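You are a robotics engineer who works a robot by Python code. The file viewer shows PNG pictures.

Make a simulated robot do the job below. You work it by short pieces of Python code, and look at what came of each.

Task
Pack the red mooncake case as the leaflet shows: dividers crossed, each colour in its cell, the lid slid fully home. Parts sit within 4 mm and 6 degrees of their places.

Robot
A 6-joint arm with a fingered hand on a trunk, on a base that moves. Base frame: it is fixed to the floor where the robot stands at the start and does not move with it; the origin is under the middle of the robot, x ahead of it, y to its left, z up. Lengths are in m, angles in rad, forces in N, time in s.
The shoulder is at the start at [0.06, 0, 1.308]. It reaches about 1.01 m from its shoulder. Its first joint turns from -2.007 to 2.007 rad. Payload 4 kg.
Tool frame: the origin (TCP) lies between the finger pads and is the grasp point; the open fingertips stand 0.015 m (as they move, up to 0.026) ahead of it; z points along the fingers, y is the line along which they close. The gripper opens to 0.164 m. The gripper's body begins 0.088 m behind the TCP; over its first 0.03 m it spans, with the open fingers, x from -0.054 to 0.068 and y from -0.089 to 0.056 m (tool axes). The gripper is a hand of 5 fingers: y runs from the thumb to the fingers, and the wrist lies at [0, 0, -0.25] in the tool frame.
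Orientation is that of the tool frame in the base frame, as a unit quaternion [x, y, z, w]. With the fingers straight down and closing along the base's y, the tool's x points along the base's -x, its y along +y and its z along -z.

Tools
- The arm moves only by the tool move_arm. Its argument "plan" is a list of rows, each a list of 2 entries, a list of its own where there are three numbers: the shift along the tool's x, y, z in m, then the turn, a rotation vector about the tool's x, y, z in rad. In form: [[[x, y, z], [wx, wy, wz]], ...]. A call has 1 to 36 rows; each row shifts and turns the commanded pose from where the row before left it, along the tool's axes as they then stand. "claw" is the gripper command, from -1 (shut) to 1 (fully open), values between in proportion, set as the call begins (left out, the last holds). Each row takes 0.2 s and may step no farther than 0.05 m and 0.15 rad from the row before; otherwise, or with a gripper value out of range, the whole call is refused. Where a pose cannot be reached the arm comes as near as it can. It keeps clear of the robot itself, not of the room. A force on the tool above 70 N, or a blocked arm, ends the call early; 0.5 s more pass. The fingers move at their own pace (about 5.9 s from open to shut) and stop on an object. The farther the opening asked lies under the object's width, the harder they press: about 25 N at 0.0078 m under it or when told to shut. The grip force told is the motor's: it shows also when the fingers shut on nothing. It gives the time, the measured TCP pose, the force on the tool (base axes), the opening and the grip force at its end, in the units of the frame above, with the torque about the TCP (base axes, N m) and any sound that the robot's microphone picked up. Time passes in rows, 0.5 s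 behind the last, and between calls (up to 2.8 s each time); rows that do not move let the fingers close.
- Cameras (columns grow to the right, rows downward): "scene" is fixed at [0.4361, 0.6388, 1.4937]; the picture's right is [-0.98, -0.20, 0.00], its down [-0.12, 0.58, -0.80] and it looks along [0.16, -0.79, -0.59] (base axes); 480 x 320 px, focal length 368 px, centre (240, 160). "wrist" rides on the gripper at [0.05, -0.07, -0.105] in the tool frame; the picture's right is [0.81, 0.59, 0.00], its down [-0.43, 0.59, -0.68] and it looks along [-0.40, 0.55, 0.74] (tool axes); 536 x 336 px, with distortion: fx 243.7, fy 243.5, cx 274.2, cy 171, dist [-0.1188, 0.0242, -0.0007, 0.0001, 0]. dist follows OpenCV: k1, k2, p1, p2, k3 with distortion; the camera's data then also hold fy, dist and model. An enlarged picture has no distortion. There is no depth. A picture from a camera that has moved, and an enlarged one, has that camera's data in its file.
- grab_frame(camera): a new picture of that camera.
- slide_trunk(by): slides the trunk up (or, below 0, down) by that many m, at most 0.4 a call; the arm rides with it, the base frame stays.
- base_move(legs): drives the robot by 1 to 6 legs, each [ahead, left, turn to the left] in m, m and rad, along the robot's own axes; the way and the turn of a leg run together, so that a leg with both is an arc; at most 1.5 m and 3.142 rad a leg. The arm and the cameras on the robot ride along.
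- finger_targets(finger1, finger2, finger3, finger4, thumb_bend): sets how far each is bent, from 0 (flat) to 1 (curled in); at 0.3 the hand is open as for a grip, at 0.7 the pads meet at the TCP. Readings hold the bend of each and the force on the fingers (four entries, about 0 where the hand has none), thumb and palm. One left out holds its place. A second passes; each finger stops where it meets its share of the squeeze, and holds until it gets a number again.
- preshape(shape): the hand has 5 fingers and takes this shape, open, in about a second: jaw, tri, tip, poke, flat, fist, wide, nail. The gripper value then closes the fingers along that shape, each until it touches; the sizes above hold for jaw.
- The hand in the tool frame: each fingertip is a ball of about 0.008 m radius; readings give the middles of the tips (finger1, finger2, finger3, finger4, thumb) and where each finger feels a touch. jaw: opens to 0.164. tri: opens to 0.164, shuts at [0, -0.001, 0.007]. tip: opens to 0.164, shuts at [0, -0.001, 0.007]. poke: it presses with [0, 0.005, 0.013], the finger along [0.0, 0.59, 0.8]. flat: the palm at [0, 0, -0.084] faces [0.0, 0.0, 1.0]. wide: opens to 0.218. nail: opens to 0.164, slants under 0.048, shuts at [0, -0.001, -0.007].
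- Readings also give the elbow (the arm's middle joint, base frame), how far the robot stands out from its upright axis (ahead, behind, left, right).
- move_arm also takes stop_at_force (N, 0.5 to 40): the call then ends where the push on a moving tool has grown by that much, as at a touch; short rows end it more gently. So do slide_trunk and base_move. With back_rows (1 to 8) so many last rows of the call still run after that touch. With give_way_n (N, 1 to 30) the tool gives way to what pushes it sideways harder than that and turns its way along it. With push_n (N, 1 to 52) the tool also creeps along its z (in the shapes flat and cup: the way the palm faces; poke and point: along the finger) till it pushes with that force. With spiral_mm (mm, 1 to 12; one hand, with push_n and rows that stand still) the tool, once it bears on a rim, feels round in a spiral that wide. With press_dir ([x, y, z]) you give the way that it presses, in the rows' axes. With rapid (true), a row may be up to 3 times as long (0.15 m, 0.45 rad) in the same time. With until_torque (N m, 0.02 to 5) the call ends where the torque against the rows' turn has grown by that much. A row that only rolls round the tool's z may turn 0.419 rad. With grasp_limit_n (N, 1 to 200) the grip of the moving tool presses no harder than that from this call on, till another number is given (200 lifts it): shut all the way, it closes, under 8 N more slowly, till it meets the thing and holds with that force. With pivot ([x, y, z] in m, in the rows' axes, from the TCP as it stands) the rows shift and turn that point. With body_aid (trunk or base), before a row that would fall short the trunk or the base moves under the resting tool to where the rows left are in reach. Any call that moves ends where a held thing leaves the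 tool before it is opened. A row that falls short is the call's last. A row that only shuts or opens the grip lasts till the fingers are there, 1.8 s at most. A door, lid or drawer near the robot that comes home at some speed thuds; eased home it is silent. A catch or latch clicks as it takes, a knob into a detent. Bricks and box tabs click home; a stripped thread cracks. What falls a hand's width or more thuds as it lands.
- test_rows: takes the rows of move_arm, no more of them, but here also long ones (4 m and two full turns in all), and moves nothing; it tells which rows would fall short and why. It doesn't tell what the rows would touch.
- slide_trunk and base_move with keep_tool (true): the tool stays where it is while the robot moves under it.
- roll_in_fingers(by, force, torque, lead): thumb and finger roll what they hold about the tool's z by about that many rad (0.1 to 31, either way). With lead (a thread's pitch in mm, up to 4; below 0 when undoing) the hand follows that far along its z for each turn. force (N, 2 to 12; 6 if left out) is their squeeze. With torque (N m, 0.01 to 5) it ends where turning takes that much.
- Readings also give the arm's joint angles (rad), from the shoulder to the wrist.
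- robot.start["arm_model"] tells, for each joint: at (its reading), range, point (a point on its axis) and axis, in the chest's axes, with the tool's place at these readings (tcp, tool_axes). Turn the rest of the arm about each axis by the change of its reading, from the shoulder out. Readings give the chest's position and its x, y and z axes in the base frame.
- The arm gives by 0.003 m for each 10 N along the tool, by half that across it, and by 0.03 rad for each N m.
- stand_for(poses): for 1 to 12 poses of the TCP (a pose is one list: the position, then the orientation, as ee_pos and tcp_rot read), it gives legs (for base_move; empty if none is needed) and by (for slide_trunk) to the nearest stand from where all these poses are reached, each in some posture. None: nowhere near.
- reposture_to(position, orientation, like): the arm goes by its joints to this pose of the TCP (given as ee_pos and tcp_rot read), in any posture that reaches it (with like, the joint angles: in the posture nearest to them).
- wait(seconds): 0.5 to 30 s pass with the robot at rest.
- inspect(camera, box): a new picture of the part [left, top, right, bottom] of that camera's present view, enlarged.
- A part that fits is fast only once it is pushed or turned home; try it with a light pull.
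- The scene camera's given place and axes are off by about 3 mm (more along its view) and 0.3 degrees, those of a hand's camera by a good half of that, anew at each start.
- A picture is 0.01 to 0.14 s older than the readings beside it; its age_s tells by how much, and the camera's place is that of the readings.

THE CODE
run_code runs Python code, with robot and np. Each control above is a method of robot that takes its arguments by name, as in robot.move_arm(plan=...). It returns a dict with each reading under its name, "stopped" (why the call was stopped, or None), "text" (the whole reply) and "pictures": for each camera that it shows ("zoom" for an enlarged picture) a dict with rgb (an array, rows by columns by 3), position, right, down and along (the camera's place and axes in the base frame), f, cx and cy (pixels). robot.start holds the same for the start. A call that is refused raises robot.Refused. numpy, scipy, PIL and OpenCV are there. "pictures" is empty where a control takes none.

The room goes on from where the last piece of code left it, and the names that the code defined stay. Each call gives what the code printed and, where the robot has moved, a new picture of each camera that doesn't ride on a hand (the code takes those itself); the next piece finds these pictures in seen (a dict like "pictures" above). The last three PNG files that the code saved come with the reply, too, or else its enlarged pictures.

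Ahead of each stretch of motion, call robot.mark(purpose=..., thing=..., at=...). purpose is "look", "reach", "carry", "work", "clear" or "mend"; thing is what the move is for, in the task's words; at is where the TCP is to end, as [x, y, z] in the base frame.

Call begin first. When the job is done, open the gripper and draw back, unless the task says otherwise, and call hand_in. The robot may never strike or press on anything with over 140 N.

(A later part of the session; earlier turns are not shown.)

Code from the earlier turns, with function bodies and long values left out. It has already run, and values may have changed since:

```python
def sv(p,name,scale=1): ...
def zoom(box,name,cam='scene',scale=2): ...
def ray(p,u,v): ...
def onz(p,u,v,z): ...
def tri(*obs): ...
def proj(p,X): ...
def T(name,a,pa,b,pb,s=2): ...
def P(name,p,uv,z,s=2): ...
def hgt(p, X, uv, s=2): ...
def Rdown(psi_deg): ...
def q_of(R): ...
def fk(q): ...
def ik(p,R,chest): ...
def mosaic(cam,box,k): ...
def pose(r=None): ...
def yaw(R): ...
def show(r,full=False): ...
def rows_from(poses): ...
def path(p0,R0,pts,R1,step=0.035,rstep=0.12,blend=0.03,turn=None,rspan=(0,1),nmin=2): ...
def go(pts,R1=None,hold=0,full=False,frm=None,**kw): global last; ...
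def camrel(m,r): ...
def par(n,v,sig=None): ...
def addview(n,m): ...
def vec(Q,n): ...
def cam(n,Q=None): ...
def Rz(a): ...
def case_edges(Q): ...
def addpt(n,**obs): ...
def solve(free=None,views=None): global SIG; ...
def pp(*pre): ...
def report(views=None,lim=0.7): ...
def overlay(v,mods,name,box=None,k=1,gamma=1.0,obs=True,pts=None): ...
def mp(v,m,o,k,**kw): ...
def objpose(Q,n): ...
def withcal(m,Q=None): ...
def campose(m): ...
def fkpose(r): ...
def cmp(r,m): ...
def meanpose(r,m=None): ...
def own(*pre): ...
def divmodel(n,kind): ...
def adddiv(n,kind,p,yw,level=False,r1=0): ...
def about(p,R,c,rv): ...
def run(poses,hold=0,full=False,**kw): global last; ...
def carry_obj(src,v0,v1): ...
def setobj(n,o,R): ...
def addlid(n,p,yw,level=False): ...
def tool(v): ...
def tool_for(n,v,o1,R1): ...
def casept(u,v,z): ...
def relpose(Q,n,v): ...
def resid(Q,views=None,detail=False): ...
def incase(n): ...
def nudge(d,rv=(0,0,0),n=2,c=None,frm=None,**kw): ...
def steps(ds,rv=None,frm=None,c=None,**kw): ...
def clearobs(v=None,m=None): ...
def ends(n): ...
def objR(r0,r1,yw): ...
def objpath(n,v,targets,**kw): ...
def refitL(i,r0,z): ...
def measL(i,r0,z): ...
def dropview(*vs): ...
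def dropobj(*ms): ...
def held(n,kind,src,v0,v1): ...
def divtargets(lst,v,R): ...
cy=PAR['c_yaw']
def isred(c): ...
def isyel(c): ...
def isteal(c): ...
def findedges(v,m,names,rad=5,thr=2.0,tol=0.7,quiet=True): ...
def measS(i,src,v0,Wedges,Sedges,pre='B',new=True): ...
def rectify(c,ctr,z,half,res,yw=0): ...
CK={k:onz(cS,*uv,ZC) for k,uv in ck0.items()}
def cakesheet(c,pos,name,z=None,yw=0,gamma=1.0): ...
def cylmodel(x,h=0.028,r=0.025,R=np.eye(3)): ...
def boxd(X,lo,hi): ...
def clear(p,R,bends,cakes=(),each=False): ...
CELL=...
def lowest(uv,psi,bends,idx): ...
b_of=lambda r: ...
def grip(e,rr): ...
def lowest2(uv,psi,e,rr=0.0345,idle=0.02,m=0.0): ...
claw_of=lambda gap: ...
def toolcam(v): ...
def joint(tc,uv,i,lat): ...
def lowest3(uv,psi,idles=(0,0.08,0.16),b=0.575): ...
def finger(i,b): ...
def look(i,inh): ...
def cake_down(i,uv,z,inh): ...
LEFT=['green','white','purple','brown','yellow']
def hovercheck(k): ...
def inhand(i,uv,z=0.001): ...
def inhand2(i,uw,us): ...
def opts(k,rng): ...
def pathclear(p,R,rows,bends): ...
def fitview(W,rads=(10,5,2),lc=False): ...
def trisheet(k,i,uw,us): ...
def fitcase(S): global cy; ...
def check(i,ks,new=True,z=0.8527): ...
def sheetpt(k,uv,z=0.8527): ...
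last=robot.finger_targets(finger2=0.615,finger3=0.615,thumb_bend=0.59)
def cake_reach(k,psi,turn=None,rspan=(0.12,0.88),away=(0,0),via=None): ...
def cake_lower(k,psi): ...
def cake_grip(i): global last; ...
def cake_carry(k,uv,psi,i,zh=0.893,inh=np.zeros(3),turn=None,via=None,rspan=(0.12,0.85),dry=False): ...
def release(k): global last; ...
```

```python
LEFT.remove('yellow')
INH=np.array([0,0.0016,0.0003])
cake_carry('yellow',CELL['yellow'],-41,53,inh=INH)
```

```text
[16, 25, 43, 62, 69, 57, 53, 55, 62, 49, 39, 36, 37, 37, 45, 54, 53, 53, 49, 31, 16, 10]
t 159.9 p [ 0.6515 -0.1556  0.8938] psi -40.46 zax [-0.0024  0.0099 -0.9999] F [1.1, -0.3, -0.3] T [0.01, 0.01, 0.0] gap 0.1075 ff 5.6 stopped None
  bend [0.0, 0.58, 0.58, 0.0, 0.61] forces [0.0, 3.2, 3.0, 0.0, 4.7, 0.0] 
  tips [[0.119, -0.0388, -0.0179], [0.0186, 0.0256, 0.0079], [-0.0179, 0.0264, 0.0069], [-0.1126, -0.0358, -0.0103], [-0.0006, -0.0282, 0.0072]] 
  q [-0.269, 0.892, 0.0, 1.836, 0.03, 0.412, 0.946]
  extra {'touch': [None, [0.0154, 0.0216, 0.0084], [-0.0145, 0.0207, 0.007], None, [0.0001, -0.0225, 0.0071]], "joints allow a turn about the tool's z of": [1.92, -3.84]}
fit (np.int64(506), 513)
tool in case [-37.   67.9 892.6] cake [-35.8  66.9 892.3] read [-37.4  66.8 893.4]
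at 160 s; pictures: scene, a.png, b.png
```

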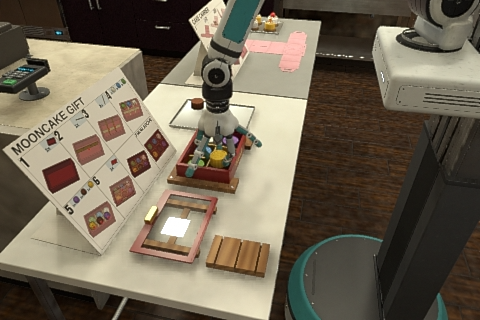

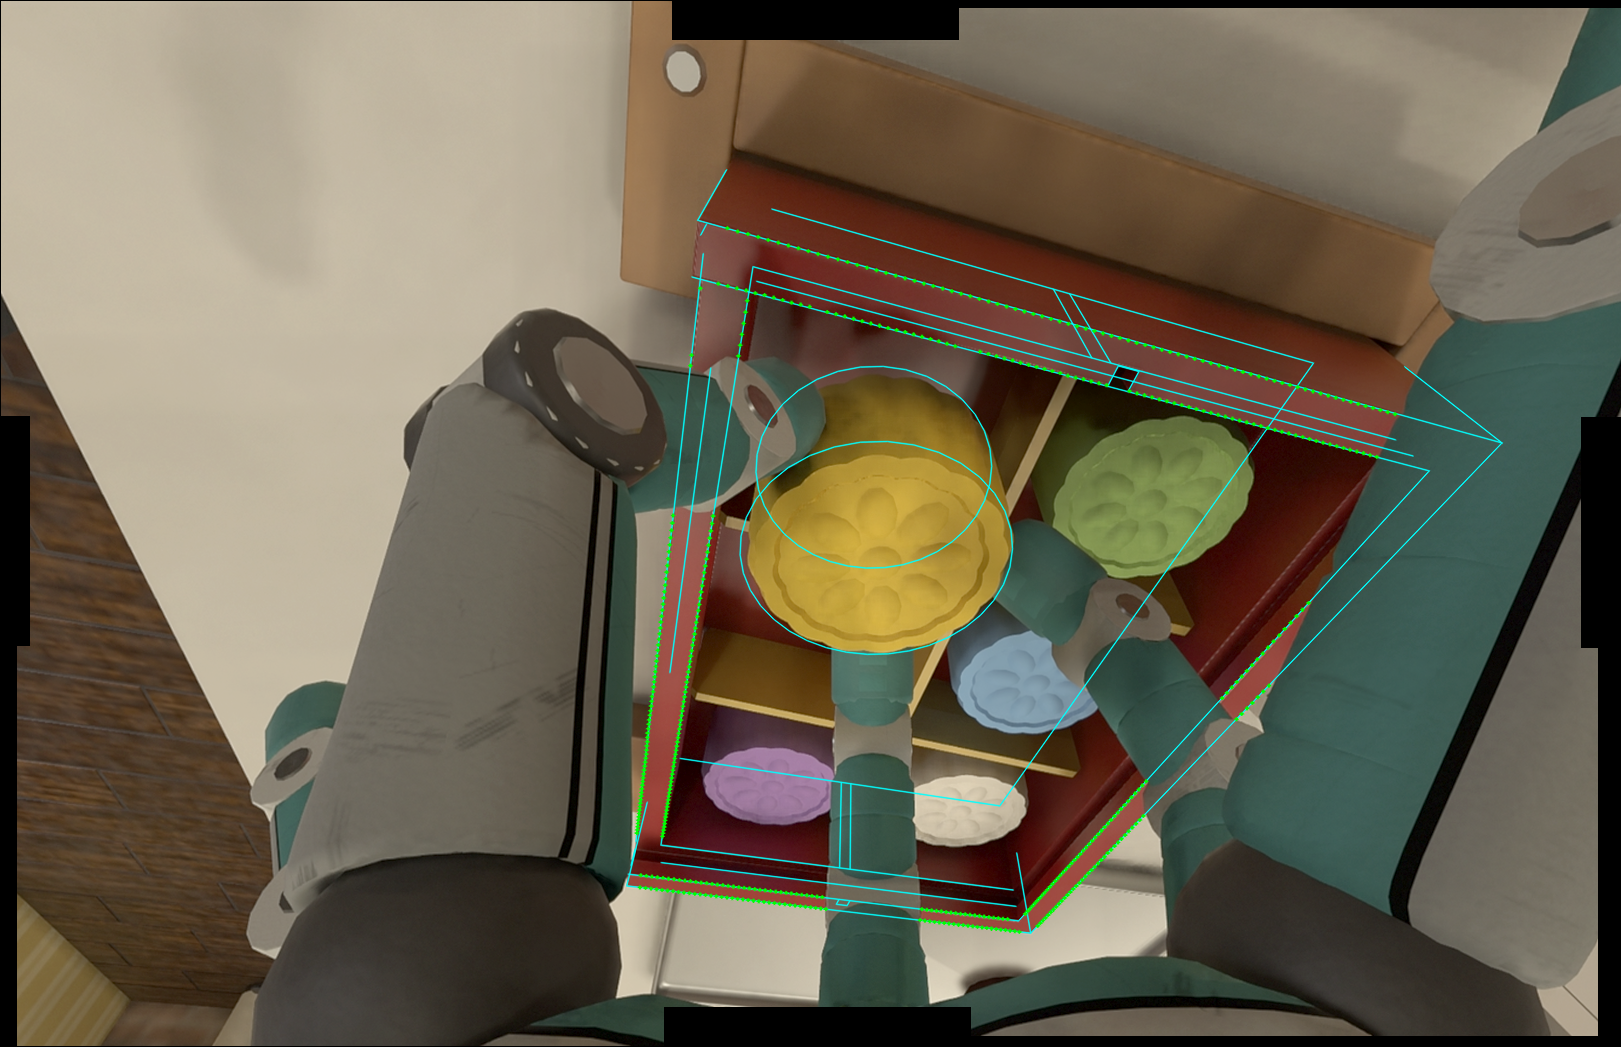

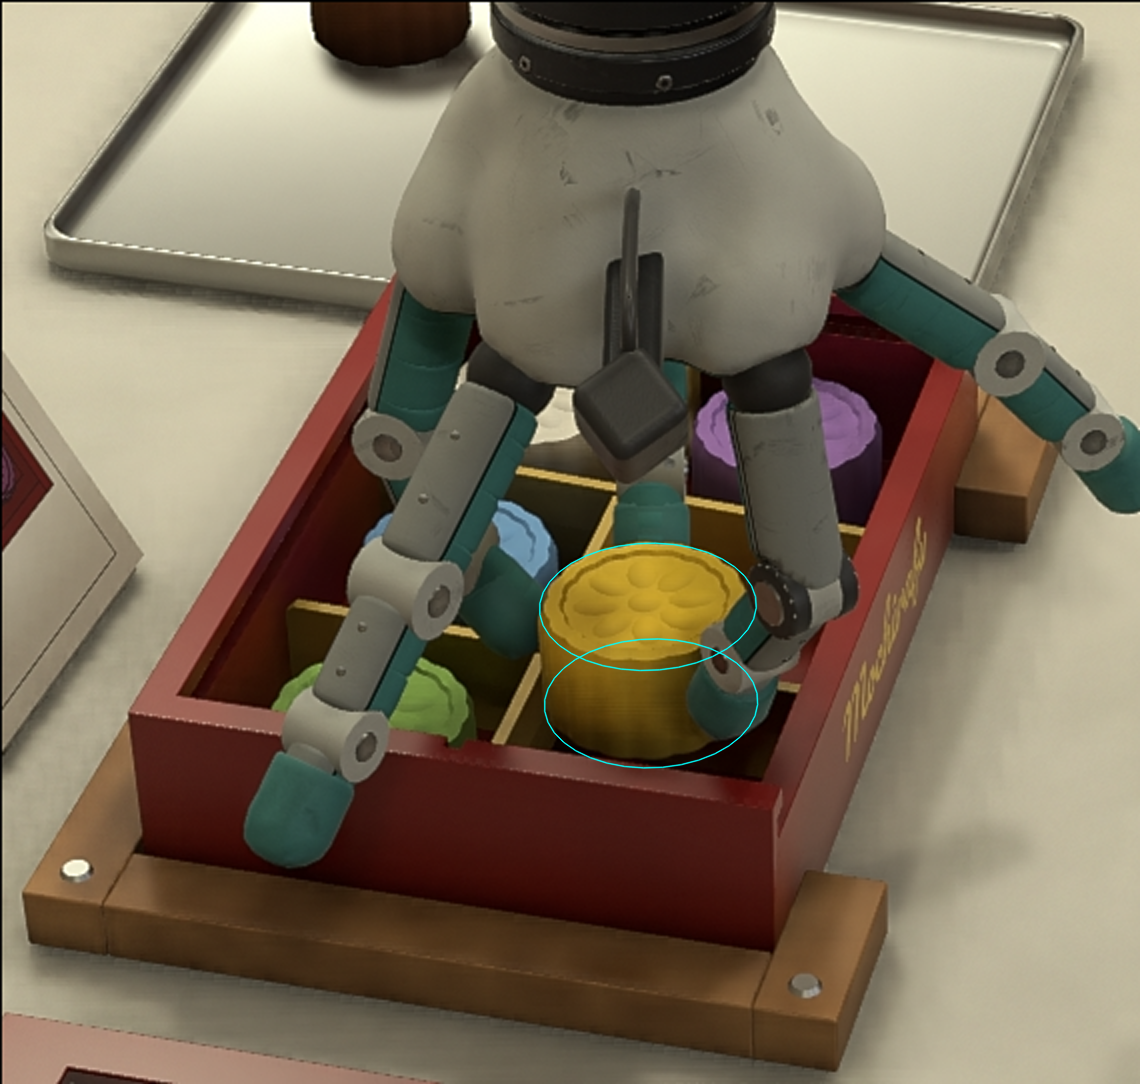

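```python
INH=inhand2(53,(879,563),(645,601))
cake_down(53,(CELL['yellow'][0],CELL['yellow'][1]),0.875,INH)
look(54,INH)
cakesheet(cam('W53'),{k:casept(*CELL[k],0.8527-(0.002 if k=='green' else 0)) for k in ('green','blue','purple')},'c.png',yw=cy,gamma=0.7)
```

```text
in hand [ 0.0013  0.0007 -0.0021] [0.0001 0.0001] case [-35.7  68.5 894.7]
clear [48.6  8.5  8.1 50.5  5.1] [48.6  8.3  8.  50.5  0.2]
t 161.2 p [ 0.6522 -0.1538  0.8756] psi -40.56 zax [-0.0024  0.0099 -0.9999] F [0.5, -0.3, -0.8] T [0.01, 0.0, -0.02] gap 0.1075 ff 5.5 stopped None
  extra {'touch': [None, [0.0149, 0.021, 0.0079], [-0.0135, 0.0206, 0.0069], None, [-0.0004, -0.0211, 0.0069]], "joints allow a turn about the tool's z of": [1.92, -3.84]}
fit (np.int64(408), 429)
tool in case [-37.1  68.5 874.4] cake [-35.8  69.1 876.5] read [-37.1  68.2 875.3]
at 161 s; pictures: scene, a.png, b.png, c.png
```

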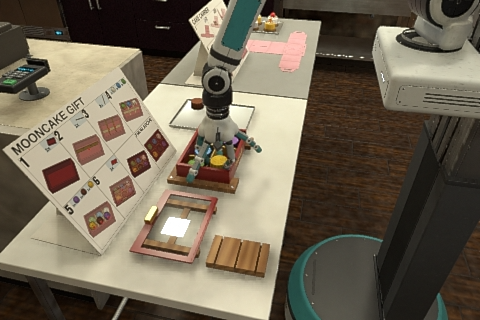

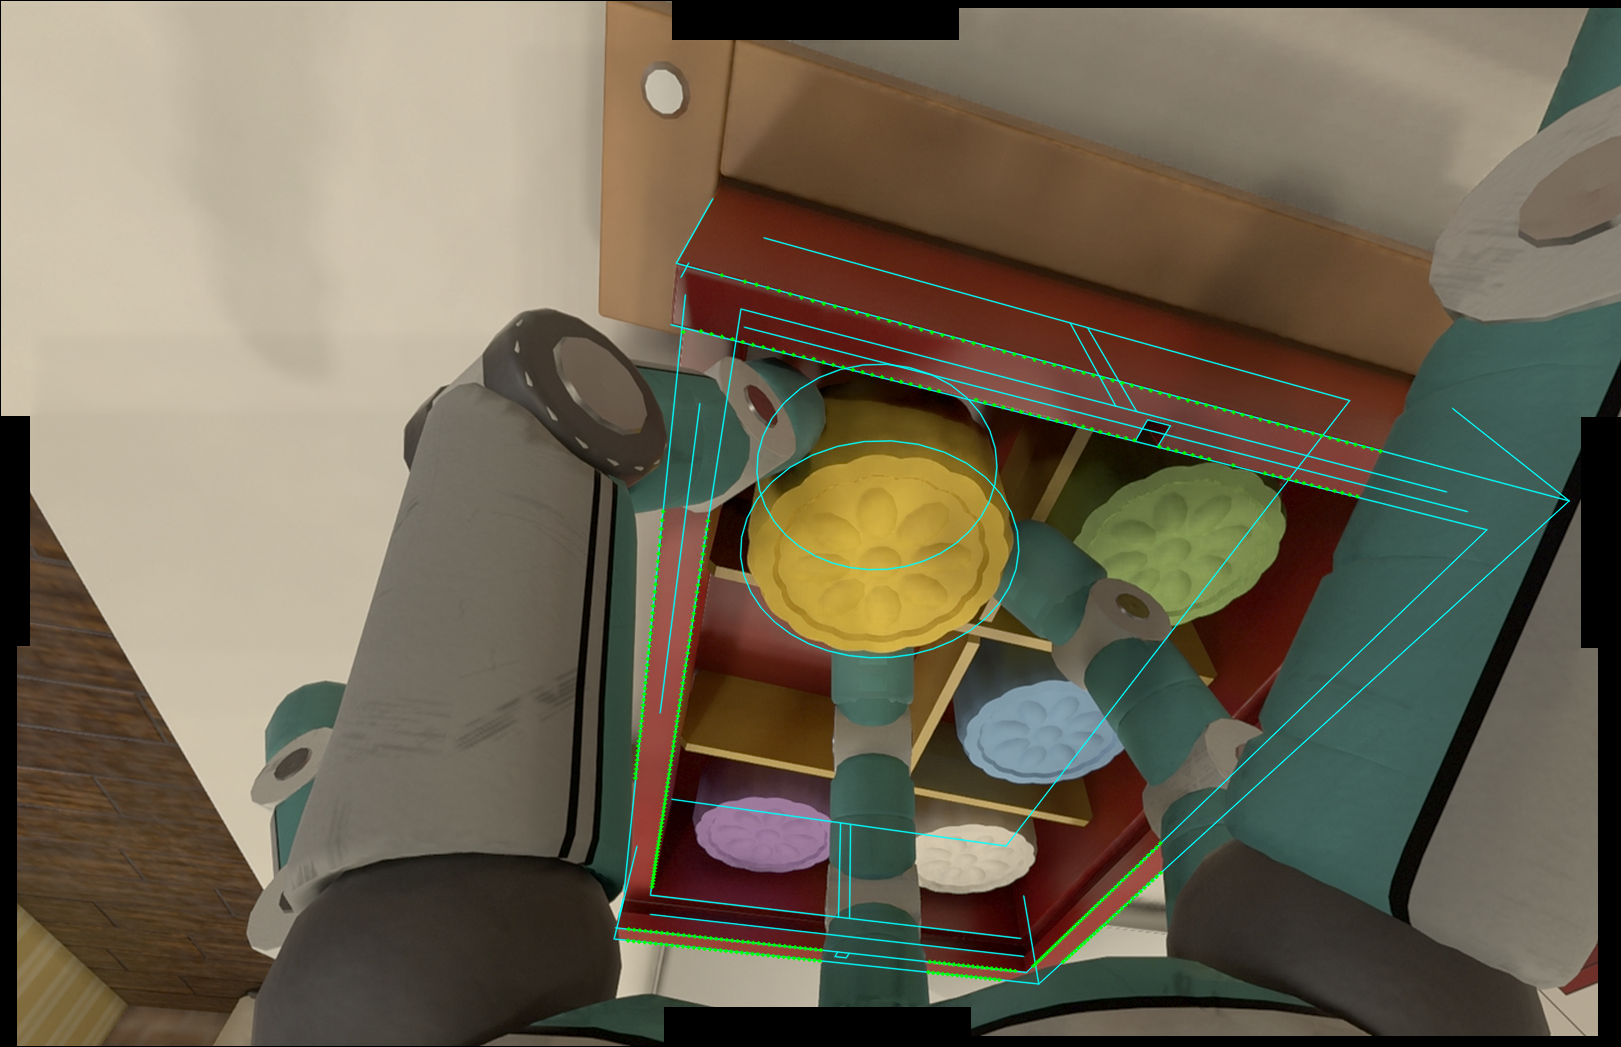

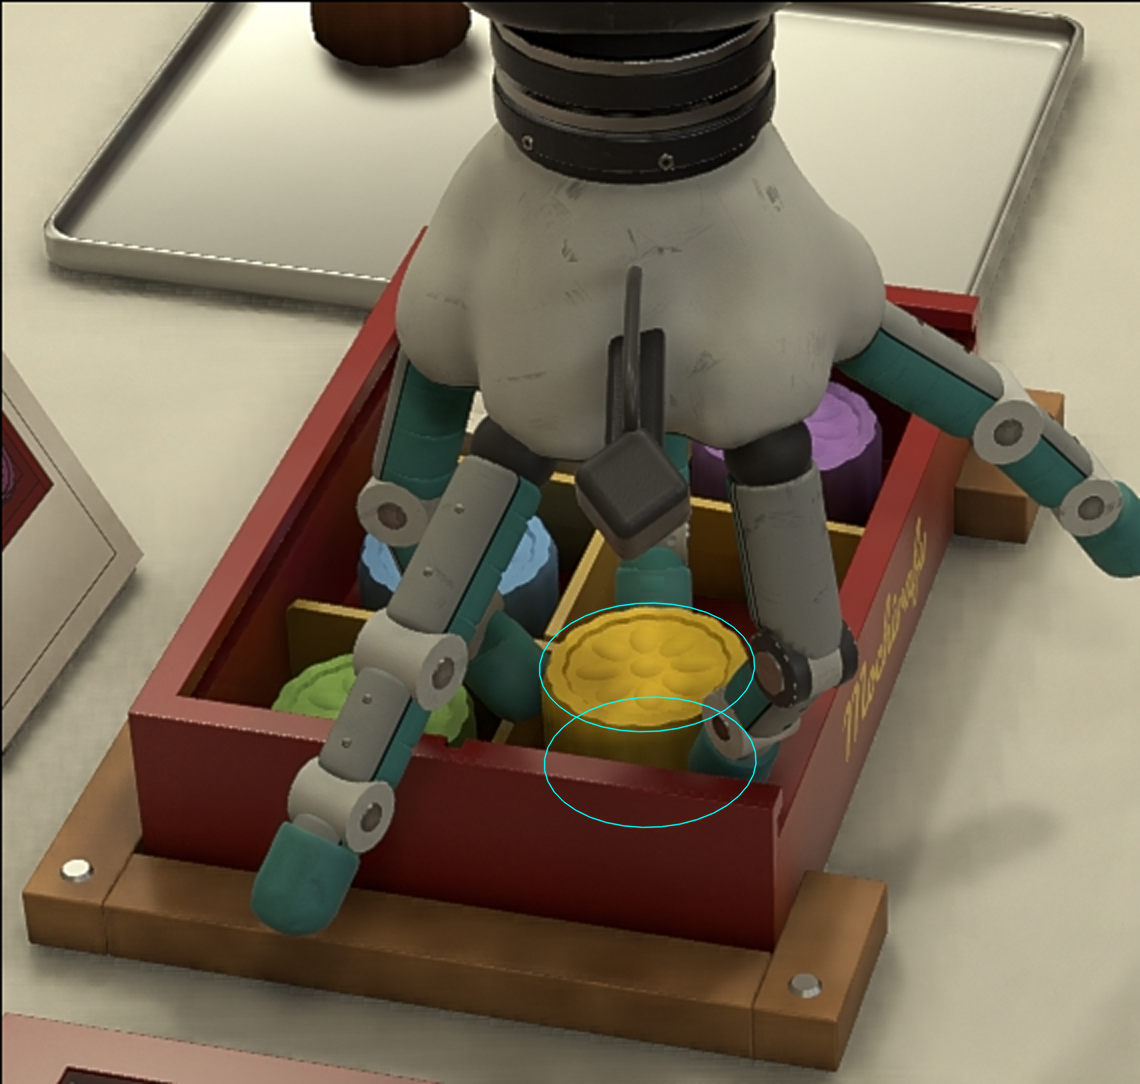

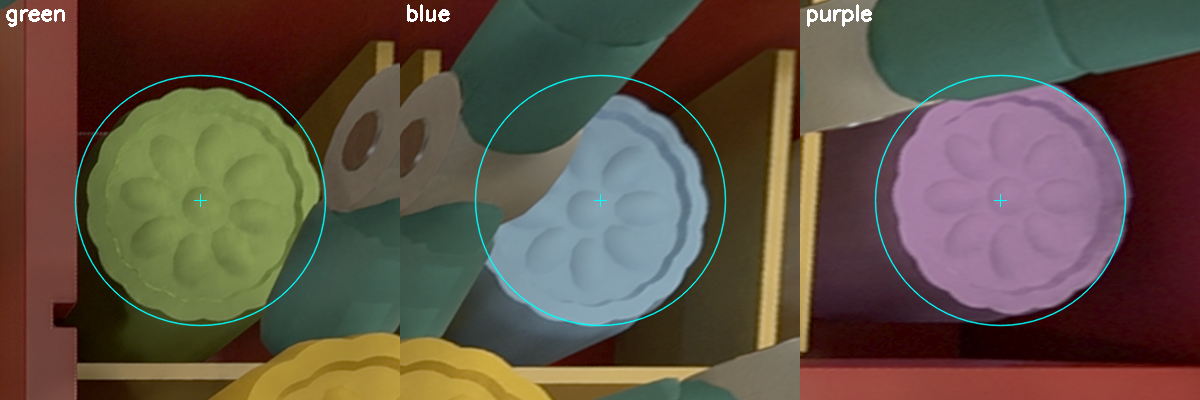

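```python
robot.mark(purpose='clear',thing='yellow mooncake',at=list(map(float,pose(last)[0])))
last=robot.finger_targets(finger2=0.555,finger3=0.555,thumb_bend=0.582);show(last,True)
check(55,['yellow','green','blue'])
```

```text
t 162.5 p [ 0.6537 -0.1528  0.8759] psi -40.71 zax [-0.0014  0.0126 -0.9999] F [2.5, -0.7, 3.4] T [0.05, 0.06, -0.02] gap 0.0993 ff 1.8 stopped None
  bend [0.0, 0.56, 0.56, 0.0, 0.58] forces [0.0, 0.0, 0.0, 0.1, 3.7, 0.0] 
  tips [[0.1129, -0.037, -0.0128], [0.0225, 0.03, 0.0083], [-0.0208, 0.0306, 0.0076], [-0.1126, -0.0358, -0.0103], [-0.0005, -0.0337, 0.0067]] 
  q [-0.271, 0.935, 0.0, 1.812, 0.035, 0.393, 0.944]
  extra {'mean force': [1.2, -0.49, 1.05], 'touch': [None, None, None, None, [-0.0044, -0.0374, 0.0133]]}
case [ 0.6872 -0.2227 -0.0238]
fit (np.int64(439), 462)
tool in case [-35.7  68.9 875.9]
at 162 s; pictures: scene, a.png
```

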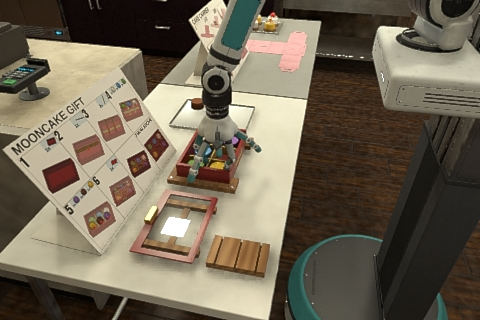

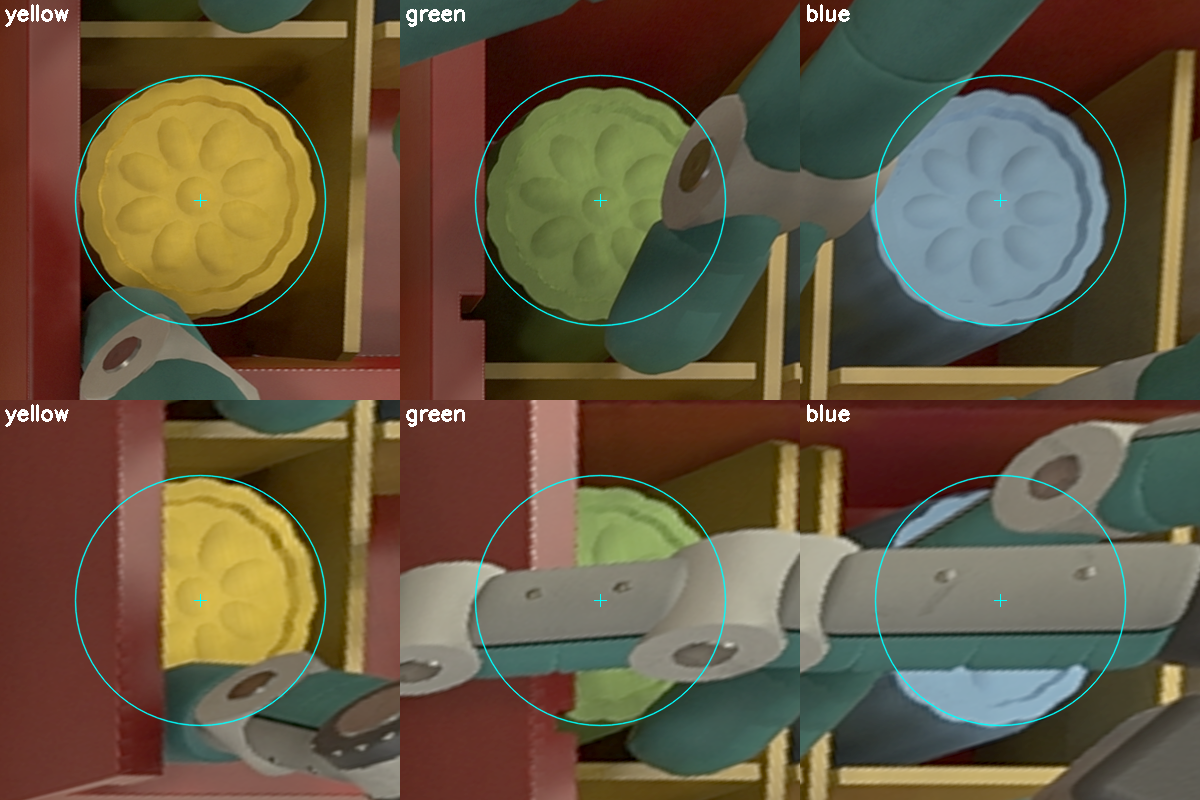

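```python
for z in (0.872,0.869,0.867):
    print(z,[(ps,int(1e4*clear(casept(*CELL['brown'],z),Rdown(ps),[0,.555,.555,0,.578]))/10) for ps in range(39,84,3)])
cake_reach('brown',15,away=(0.012,-0.012))
```

```text
0.872 [(39, 0.4), (42, 0.4), (45, 0.4), (48, 0.5), (51, 1.6), (54, 3.8), (57, 5.3), (60, 5.3), (63, 5.3), (66, 5.3), (69, 4.1), (72, 1.8), (75, 0.6), (78, 0.4), (81, 0.4)]
0.869 [(39, -2.5), (42, -2.5), (45, -2.5), (48, -2.3), (51, -0.7), (54, 1.9), (57, 2.3), (60, 2.3), (63, 2.3), (66, 2.3), (69, 2.3), (72, -0.5), (75, -2.2), (78, -2.5), (81, -2.5)]
0.867 [(39, -4.5), (42, -4.5), (45, -4.5), (48, -4.2), (51, -2.1), (54, 0.3), (57, 0.3), (60, 0.3), (63, 0.3), (66, 0.3), (69, 0.3), (72, -1.8), (75, -4.1), (78, -4.5), (81, -4.5)]
[2, 17, 41, 49, 43, 38, 36, 36, 38, 36, 43, 55, 54, 53, 57, 61, 60, 45, 28, 20]
t 167.5 p [ 0.8298 -0.5294  0.8826] psi 14.79 zax [ 0.0007 -0.0056 -1.    ] F [0.0, -0.8, 0.6] T [0.04, 0.04, 0.0] gap 0.065 ff 0.1 stopped None
  extra {"joints allow a turn about the tool's z of": [3.491, -2.269]}
off [-1.   0.2 34.1]
at 168 s; pictures: scene, a.png, b.png
```

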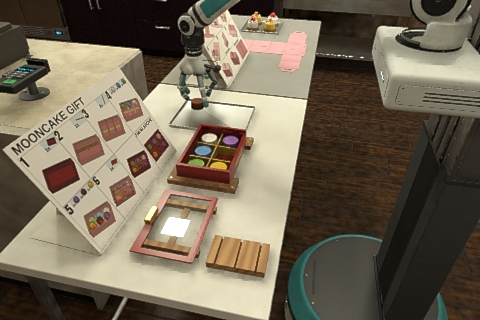

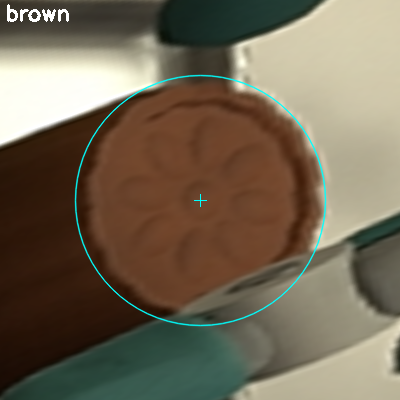

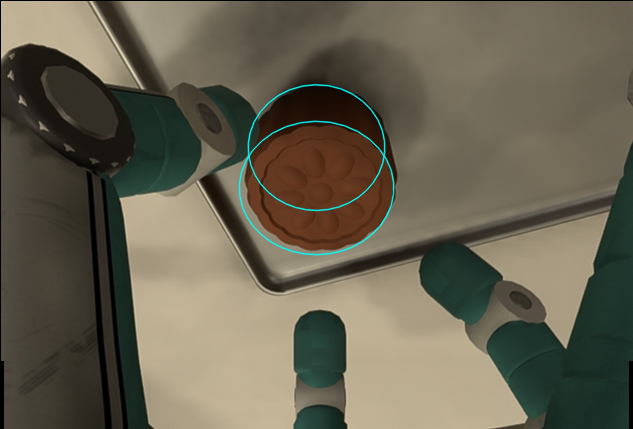

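```python
CK['brown']=CK['brown']+[0,0,0.001]
cake_lower('brown',15)
if last['stopped'] is None: cake_grip(56)
```

```text
t 169.3 p [ 0.8315 -0.5293  0.8509] psi 14.95 zax [-0.002  0.004 -1.   ] F [0.3, 0.4, -0.2] T [-0.01, 0.01, 0.02] gap 0.065 ff 0.0 stopped None
  extra {"joints allow a turn about the tool's z of": [3.491, -2.269]}
off [-0.2 -0.1 -0.3]
t 170.6 p [ 0.8316 -0.5294  0.851 ] psi 14.95 zax [-0.002  0.004 -1.   ] F [0.4, 0.0, -0.3] T [-0.02, -0.03, -0.03] gap 0.1023 ff 2.7 stopped None
  bend [0.0, 0.58, 0.58, 0.0, 0.6] forces [0.1, 1.6, 1.2, 0.0, 2.1, 0.2] 
  tips [[0.1146, -0.0357, -0.0137], [0.0187, 0.0258, 0.0066], [-0.019, 0.0263, 0.007], [-0.1126, -0.0358, -0.0103], [-0.0007, -0.0291, 0.0071]] 
  q [0.346, 1.438, 0.0, 0.777, 0.003, 0.927, -0.611]
  extra {'mean force': [-0.12, 0.0, -0.1], 'touch': [None, [0.0166, 0.0206, 0.007], [-0.0157, 0.0202, 0.0074], None, [0.0013, -0.023, 0.0069]]}
at 171 s; pictures: scene, a.png, b.png
```

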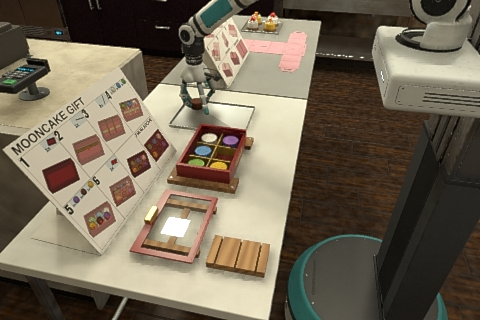

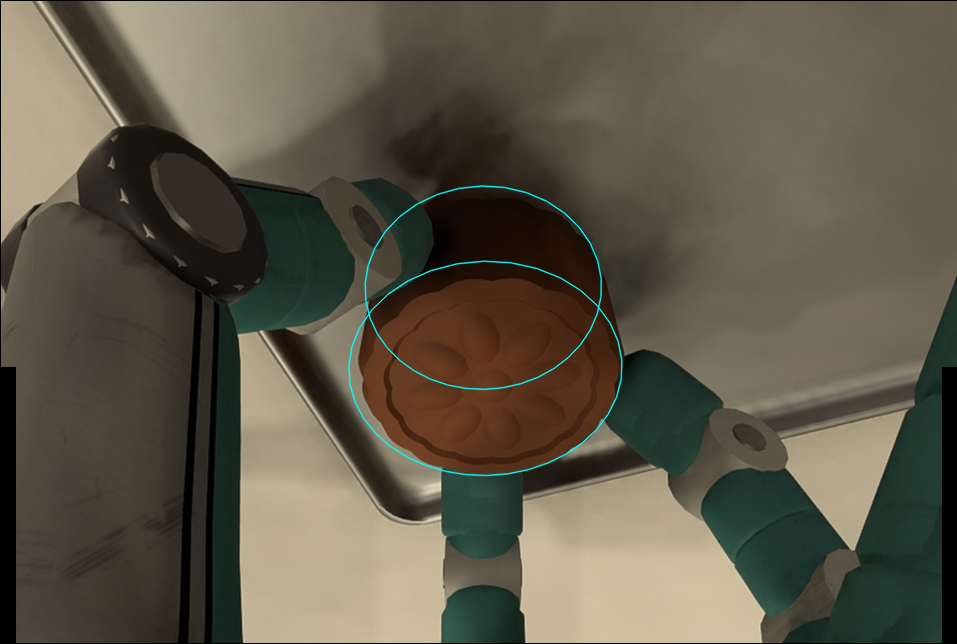

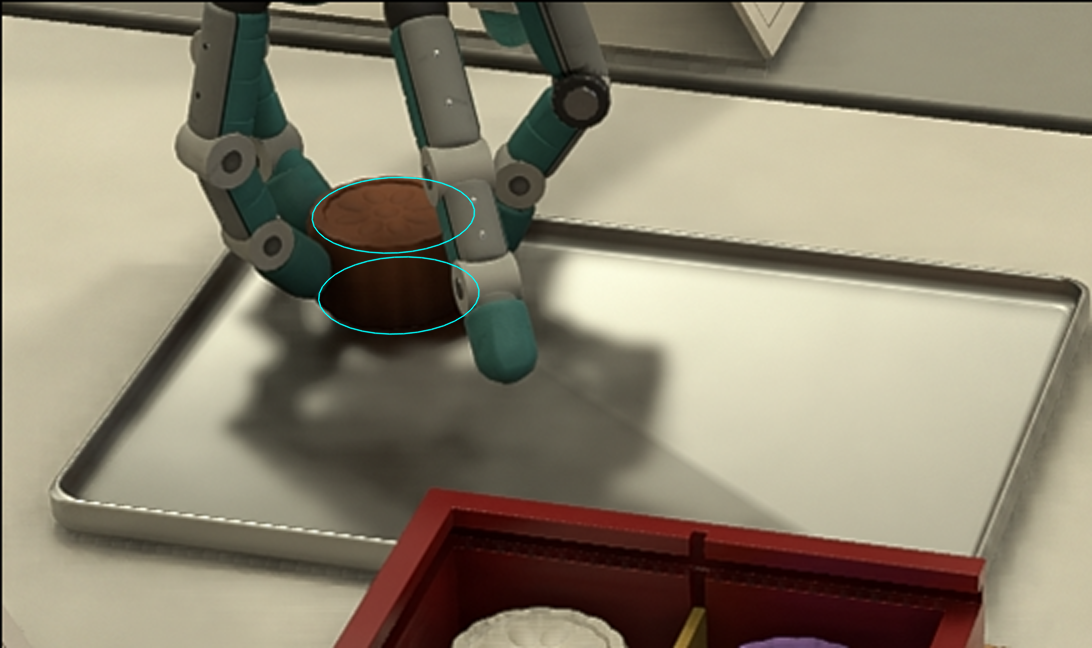

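```python
LEFT.remove('brown')
INH=np.array([0.0005,0.0012,0.0005])
cake_carry('brown',CELL['brown'],61,56,zh=0.888,inh=INH)
```

```text
[86, 87, 94, 97, 86, 74, 65, 58, 54, 42, 37, 37, 37, 36, 39, 50, 53, 40, 26, 19]
t 175.5 p [ 0.6518 -0.2221  0.8877] psi 60.93 zax [ 0.  0. -1.] F [0.1, 0.5, -1.0] T [0.0, 0.02, 0.03] gap 0.1053 ff 5.3 stopped None
  bend [0.0, 0.58, 0.58, 0.0, 0.6] forces [0.0, 3.2, 2.3, 0.1, 4.1, 0.0] 
  tips [[0.1186, -0.0388, -0.0158], [0.0187, 0.0258, 0.0066], [-0.0187, 0.026, 0.0082], [-0.1126, -0.0358, -0.0103], [0.0007, -0.0278, 0.0069]] 
  q [-0.138, 0.892, 0.0, 1.876, -0.002, 0.37, -0.929]
  extra {'touch': [None, [0.0152, 0.0214, 0.0077], [-0.0151, 0.0209, 0.0089], None, [0.0009, -0.0219, 0.0073]], "joints allow a turn about the tool's z of": [3.84, -2.094]}
fit (np.int64(328), 434)
tool in case [-35.8  -0.9 885.3] cake [-35.7   0.4 884.8] read [-35.4  -0.8 886.3]
at 176 s; pictures: scene, a.png, b.png
```

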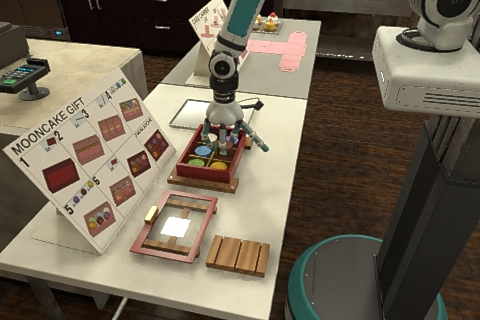

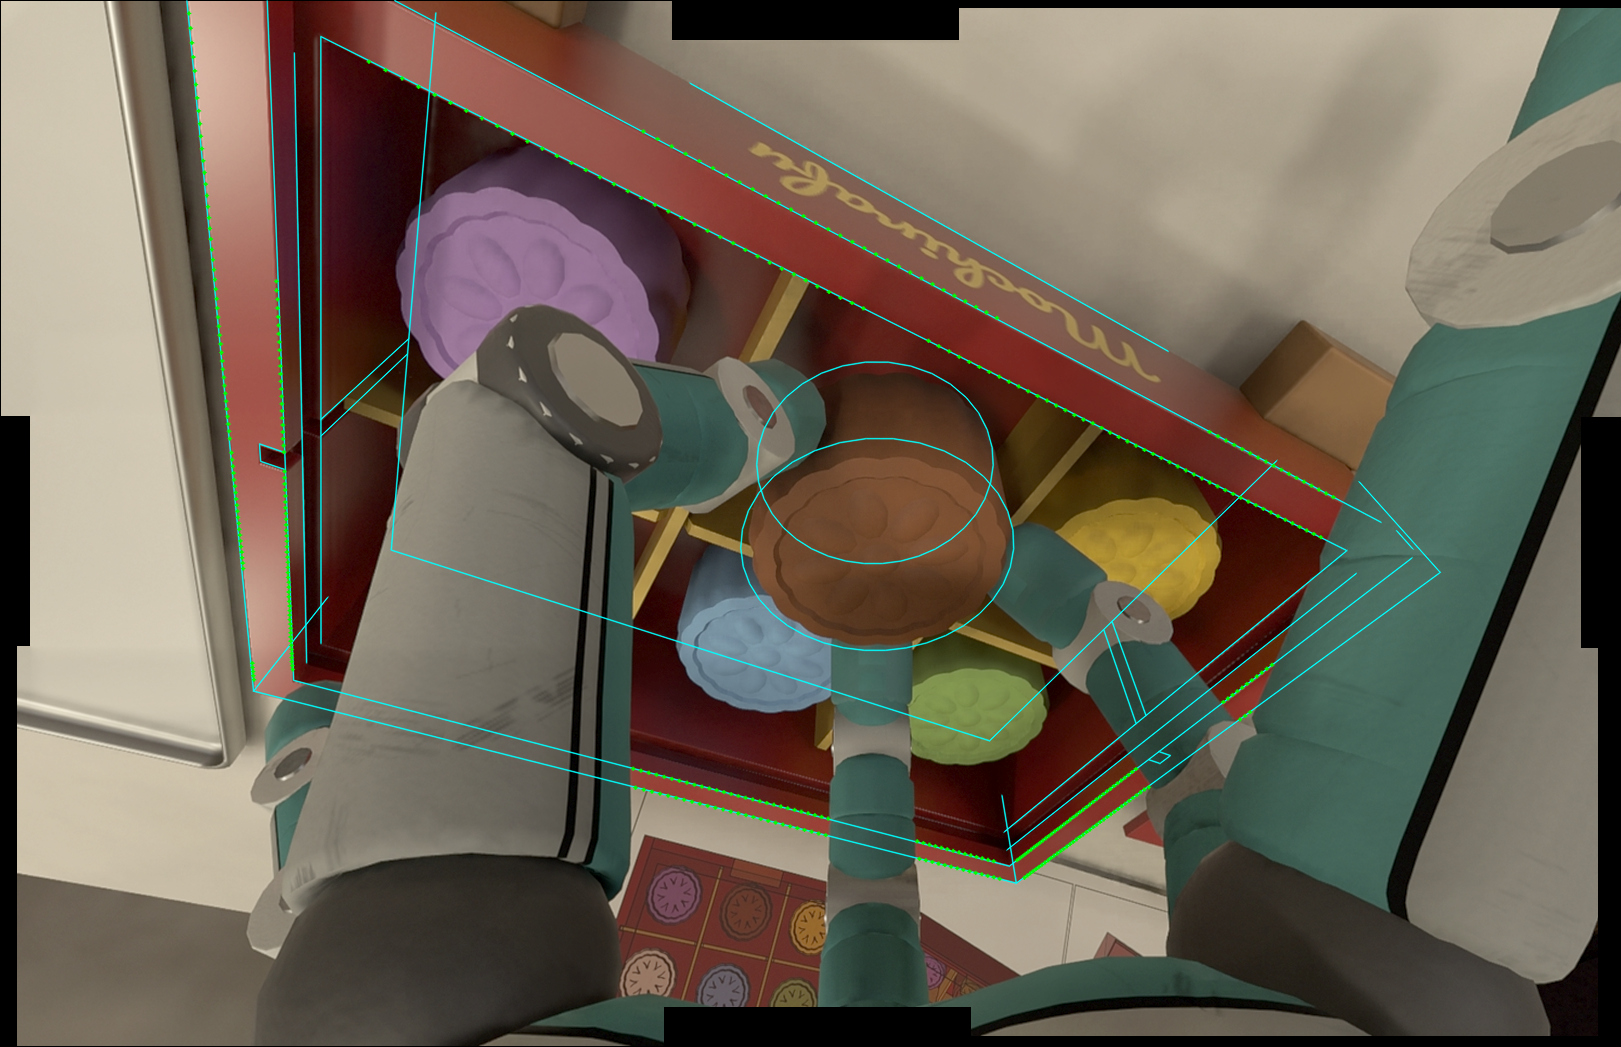

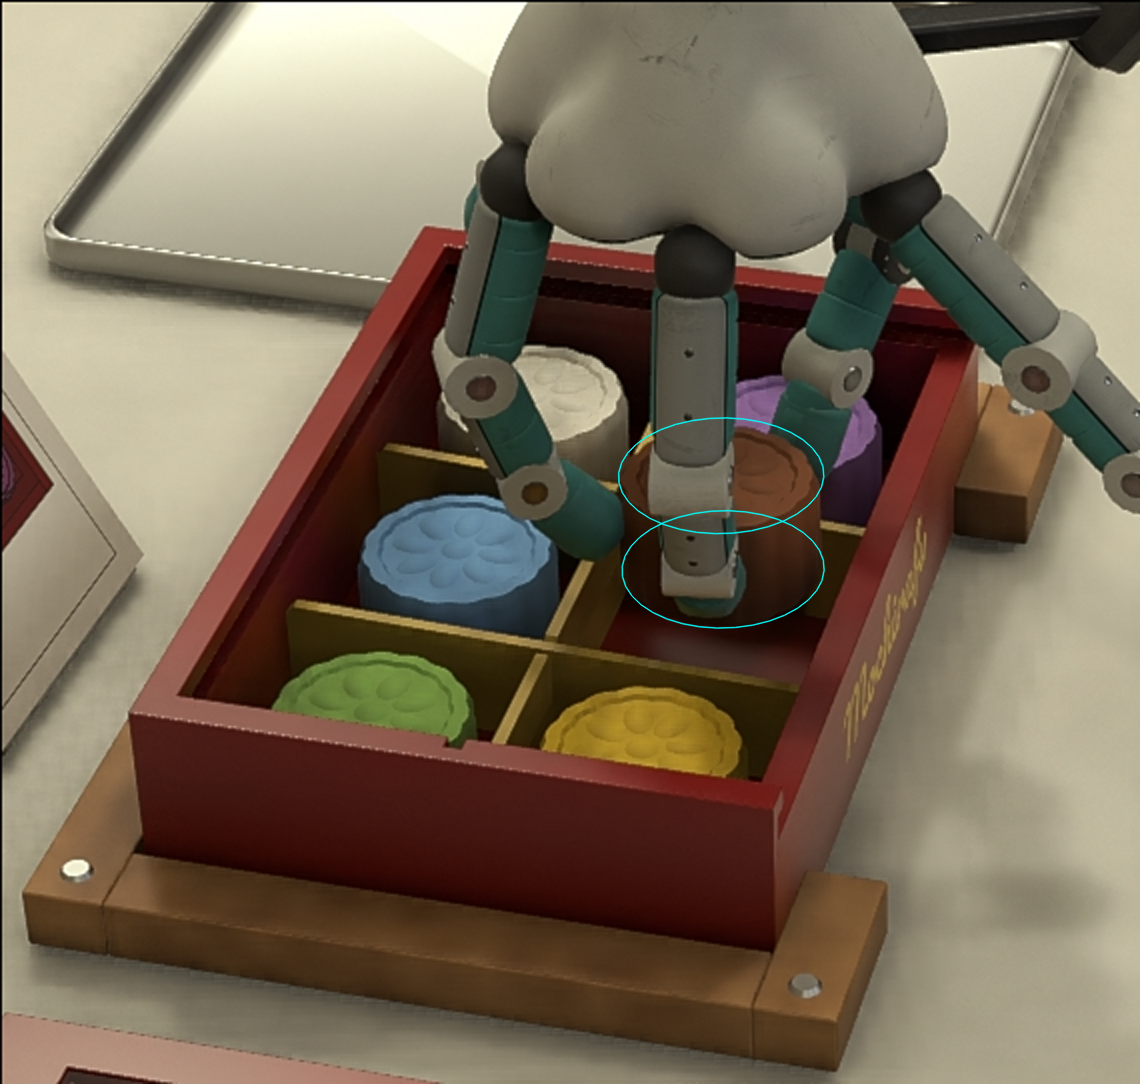

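```python
h=inhand2(56,(876,560),(721,478))
INH=np.array([0.0003,0.0014,0.0008])
cake_down(56,(CELL['brown'][0]+0.0003,CELL['brown'][1]),0.8692,INH)
look(57,INH)
```

```text
in hand [0.0003 0.0016 0.001 ] [0.0005 0.0005] case [-35.3   0.7 884.3]
clear [56.7  2.9  3.4  9.5  4.3] [56.7  2.6  2.7  9.5  2.6]
t 177.4 p [ 0.6522 -0.2246  0.8711] psi 60.93 zax [-0.0005 -0.0019 -1.    ] F [1.1, -0.8, 0.7] T [-0.02, 0.0, 0.0] gap 0.1065 ff 4.8 stopped stopped in row 5: the force on the tool changed by as much as was asked; the commanded pose now lies on the row's line, as far along as the tool got
  extra {'touch': [None, [0.0143, 0.0177, 0.0067], [-0.0148, 0.0184, 0.0069], None, [0.0007, -0.0262, 0.0081]], "joints allow a turn about the tool's z of": [3.84, -2.094], 'stopped in row 5': "the force on the tool changed by as much as was asked; the commanded pose now lies on the row's line, as far along as the tool got"}
fit (np.int64(285), 309)
tool in case [-35.   -2.4 869.8] cake [-34.6  -1.  869. ] read [-34.8  -2.6 870.3]
at 177 s; pictures: scene, a.png, b.png
```

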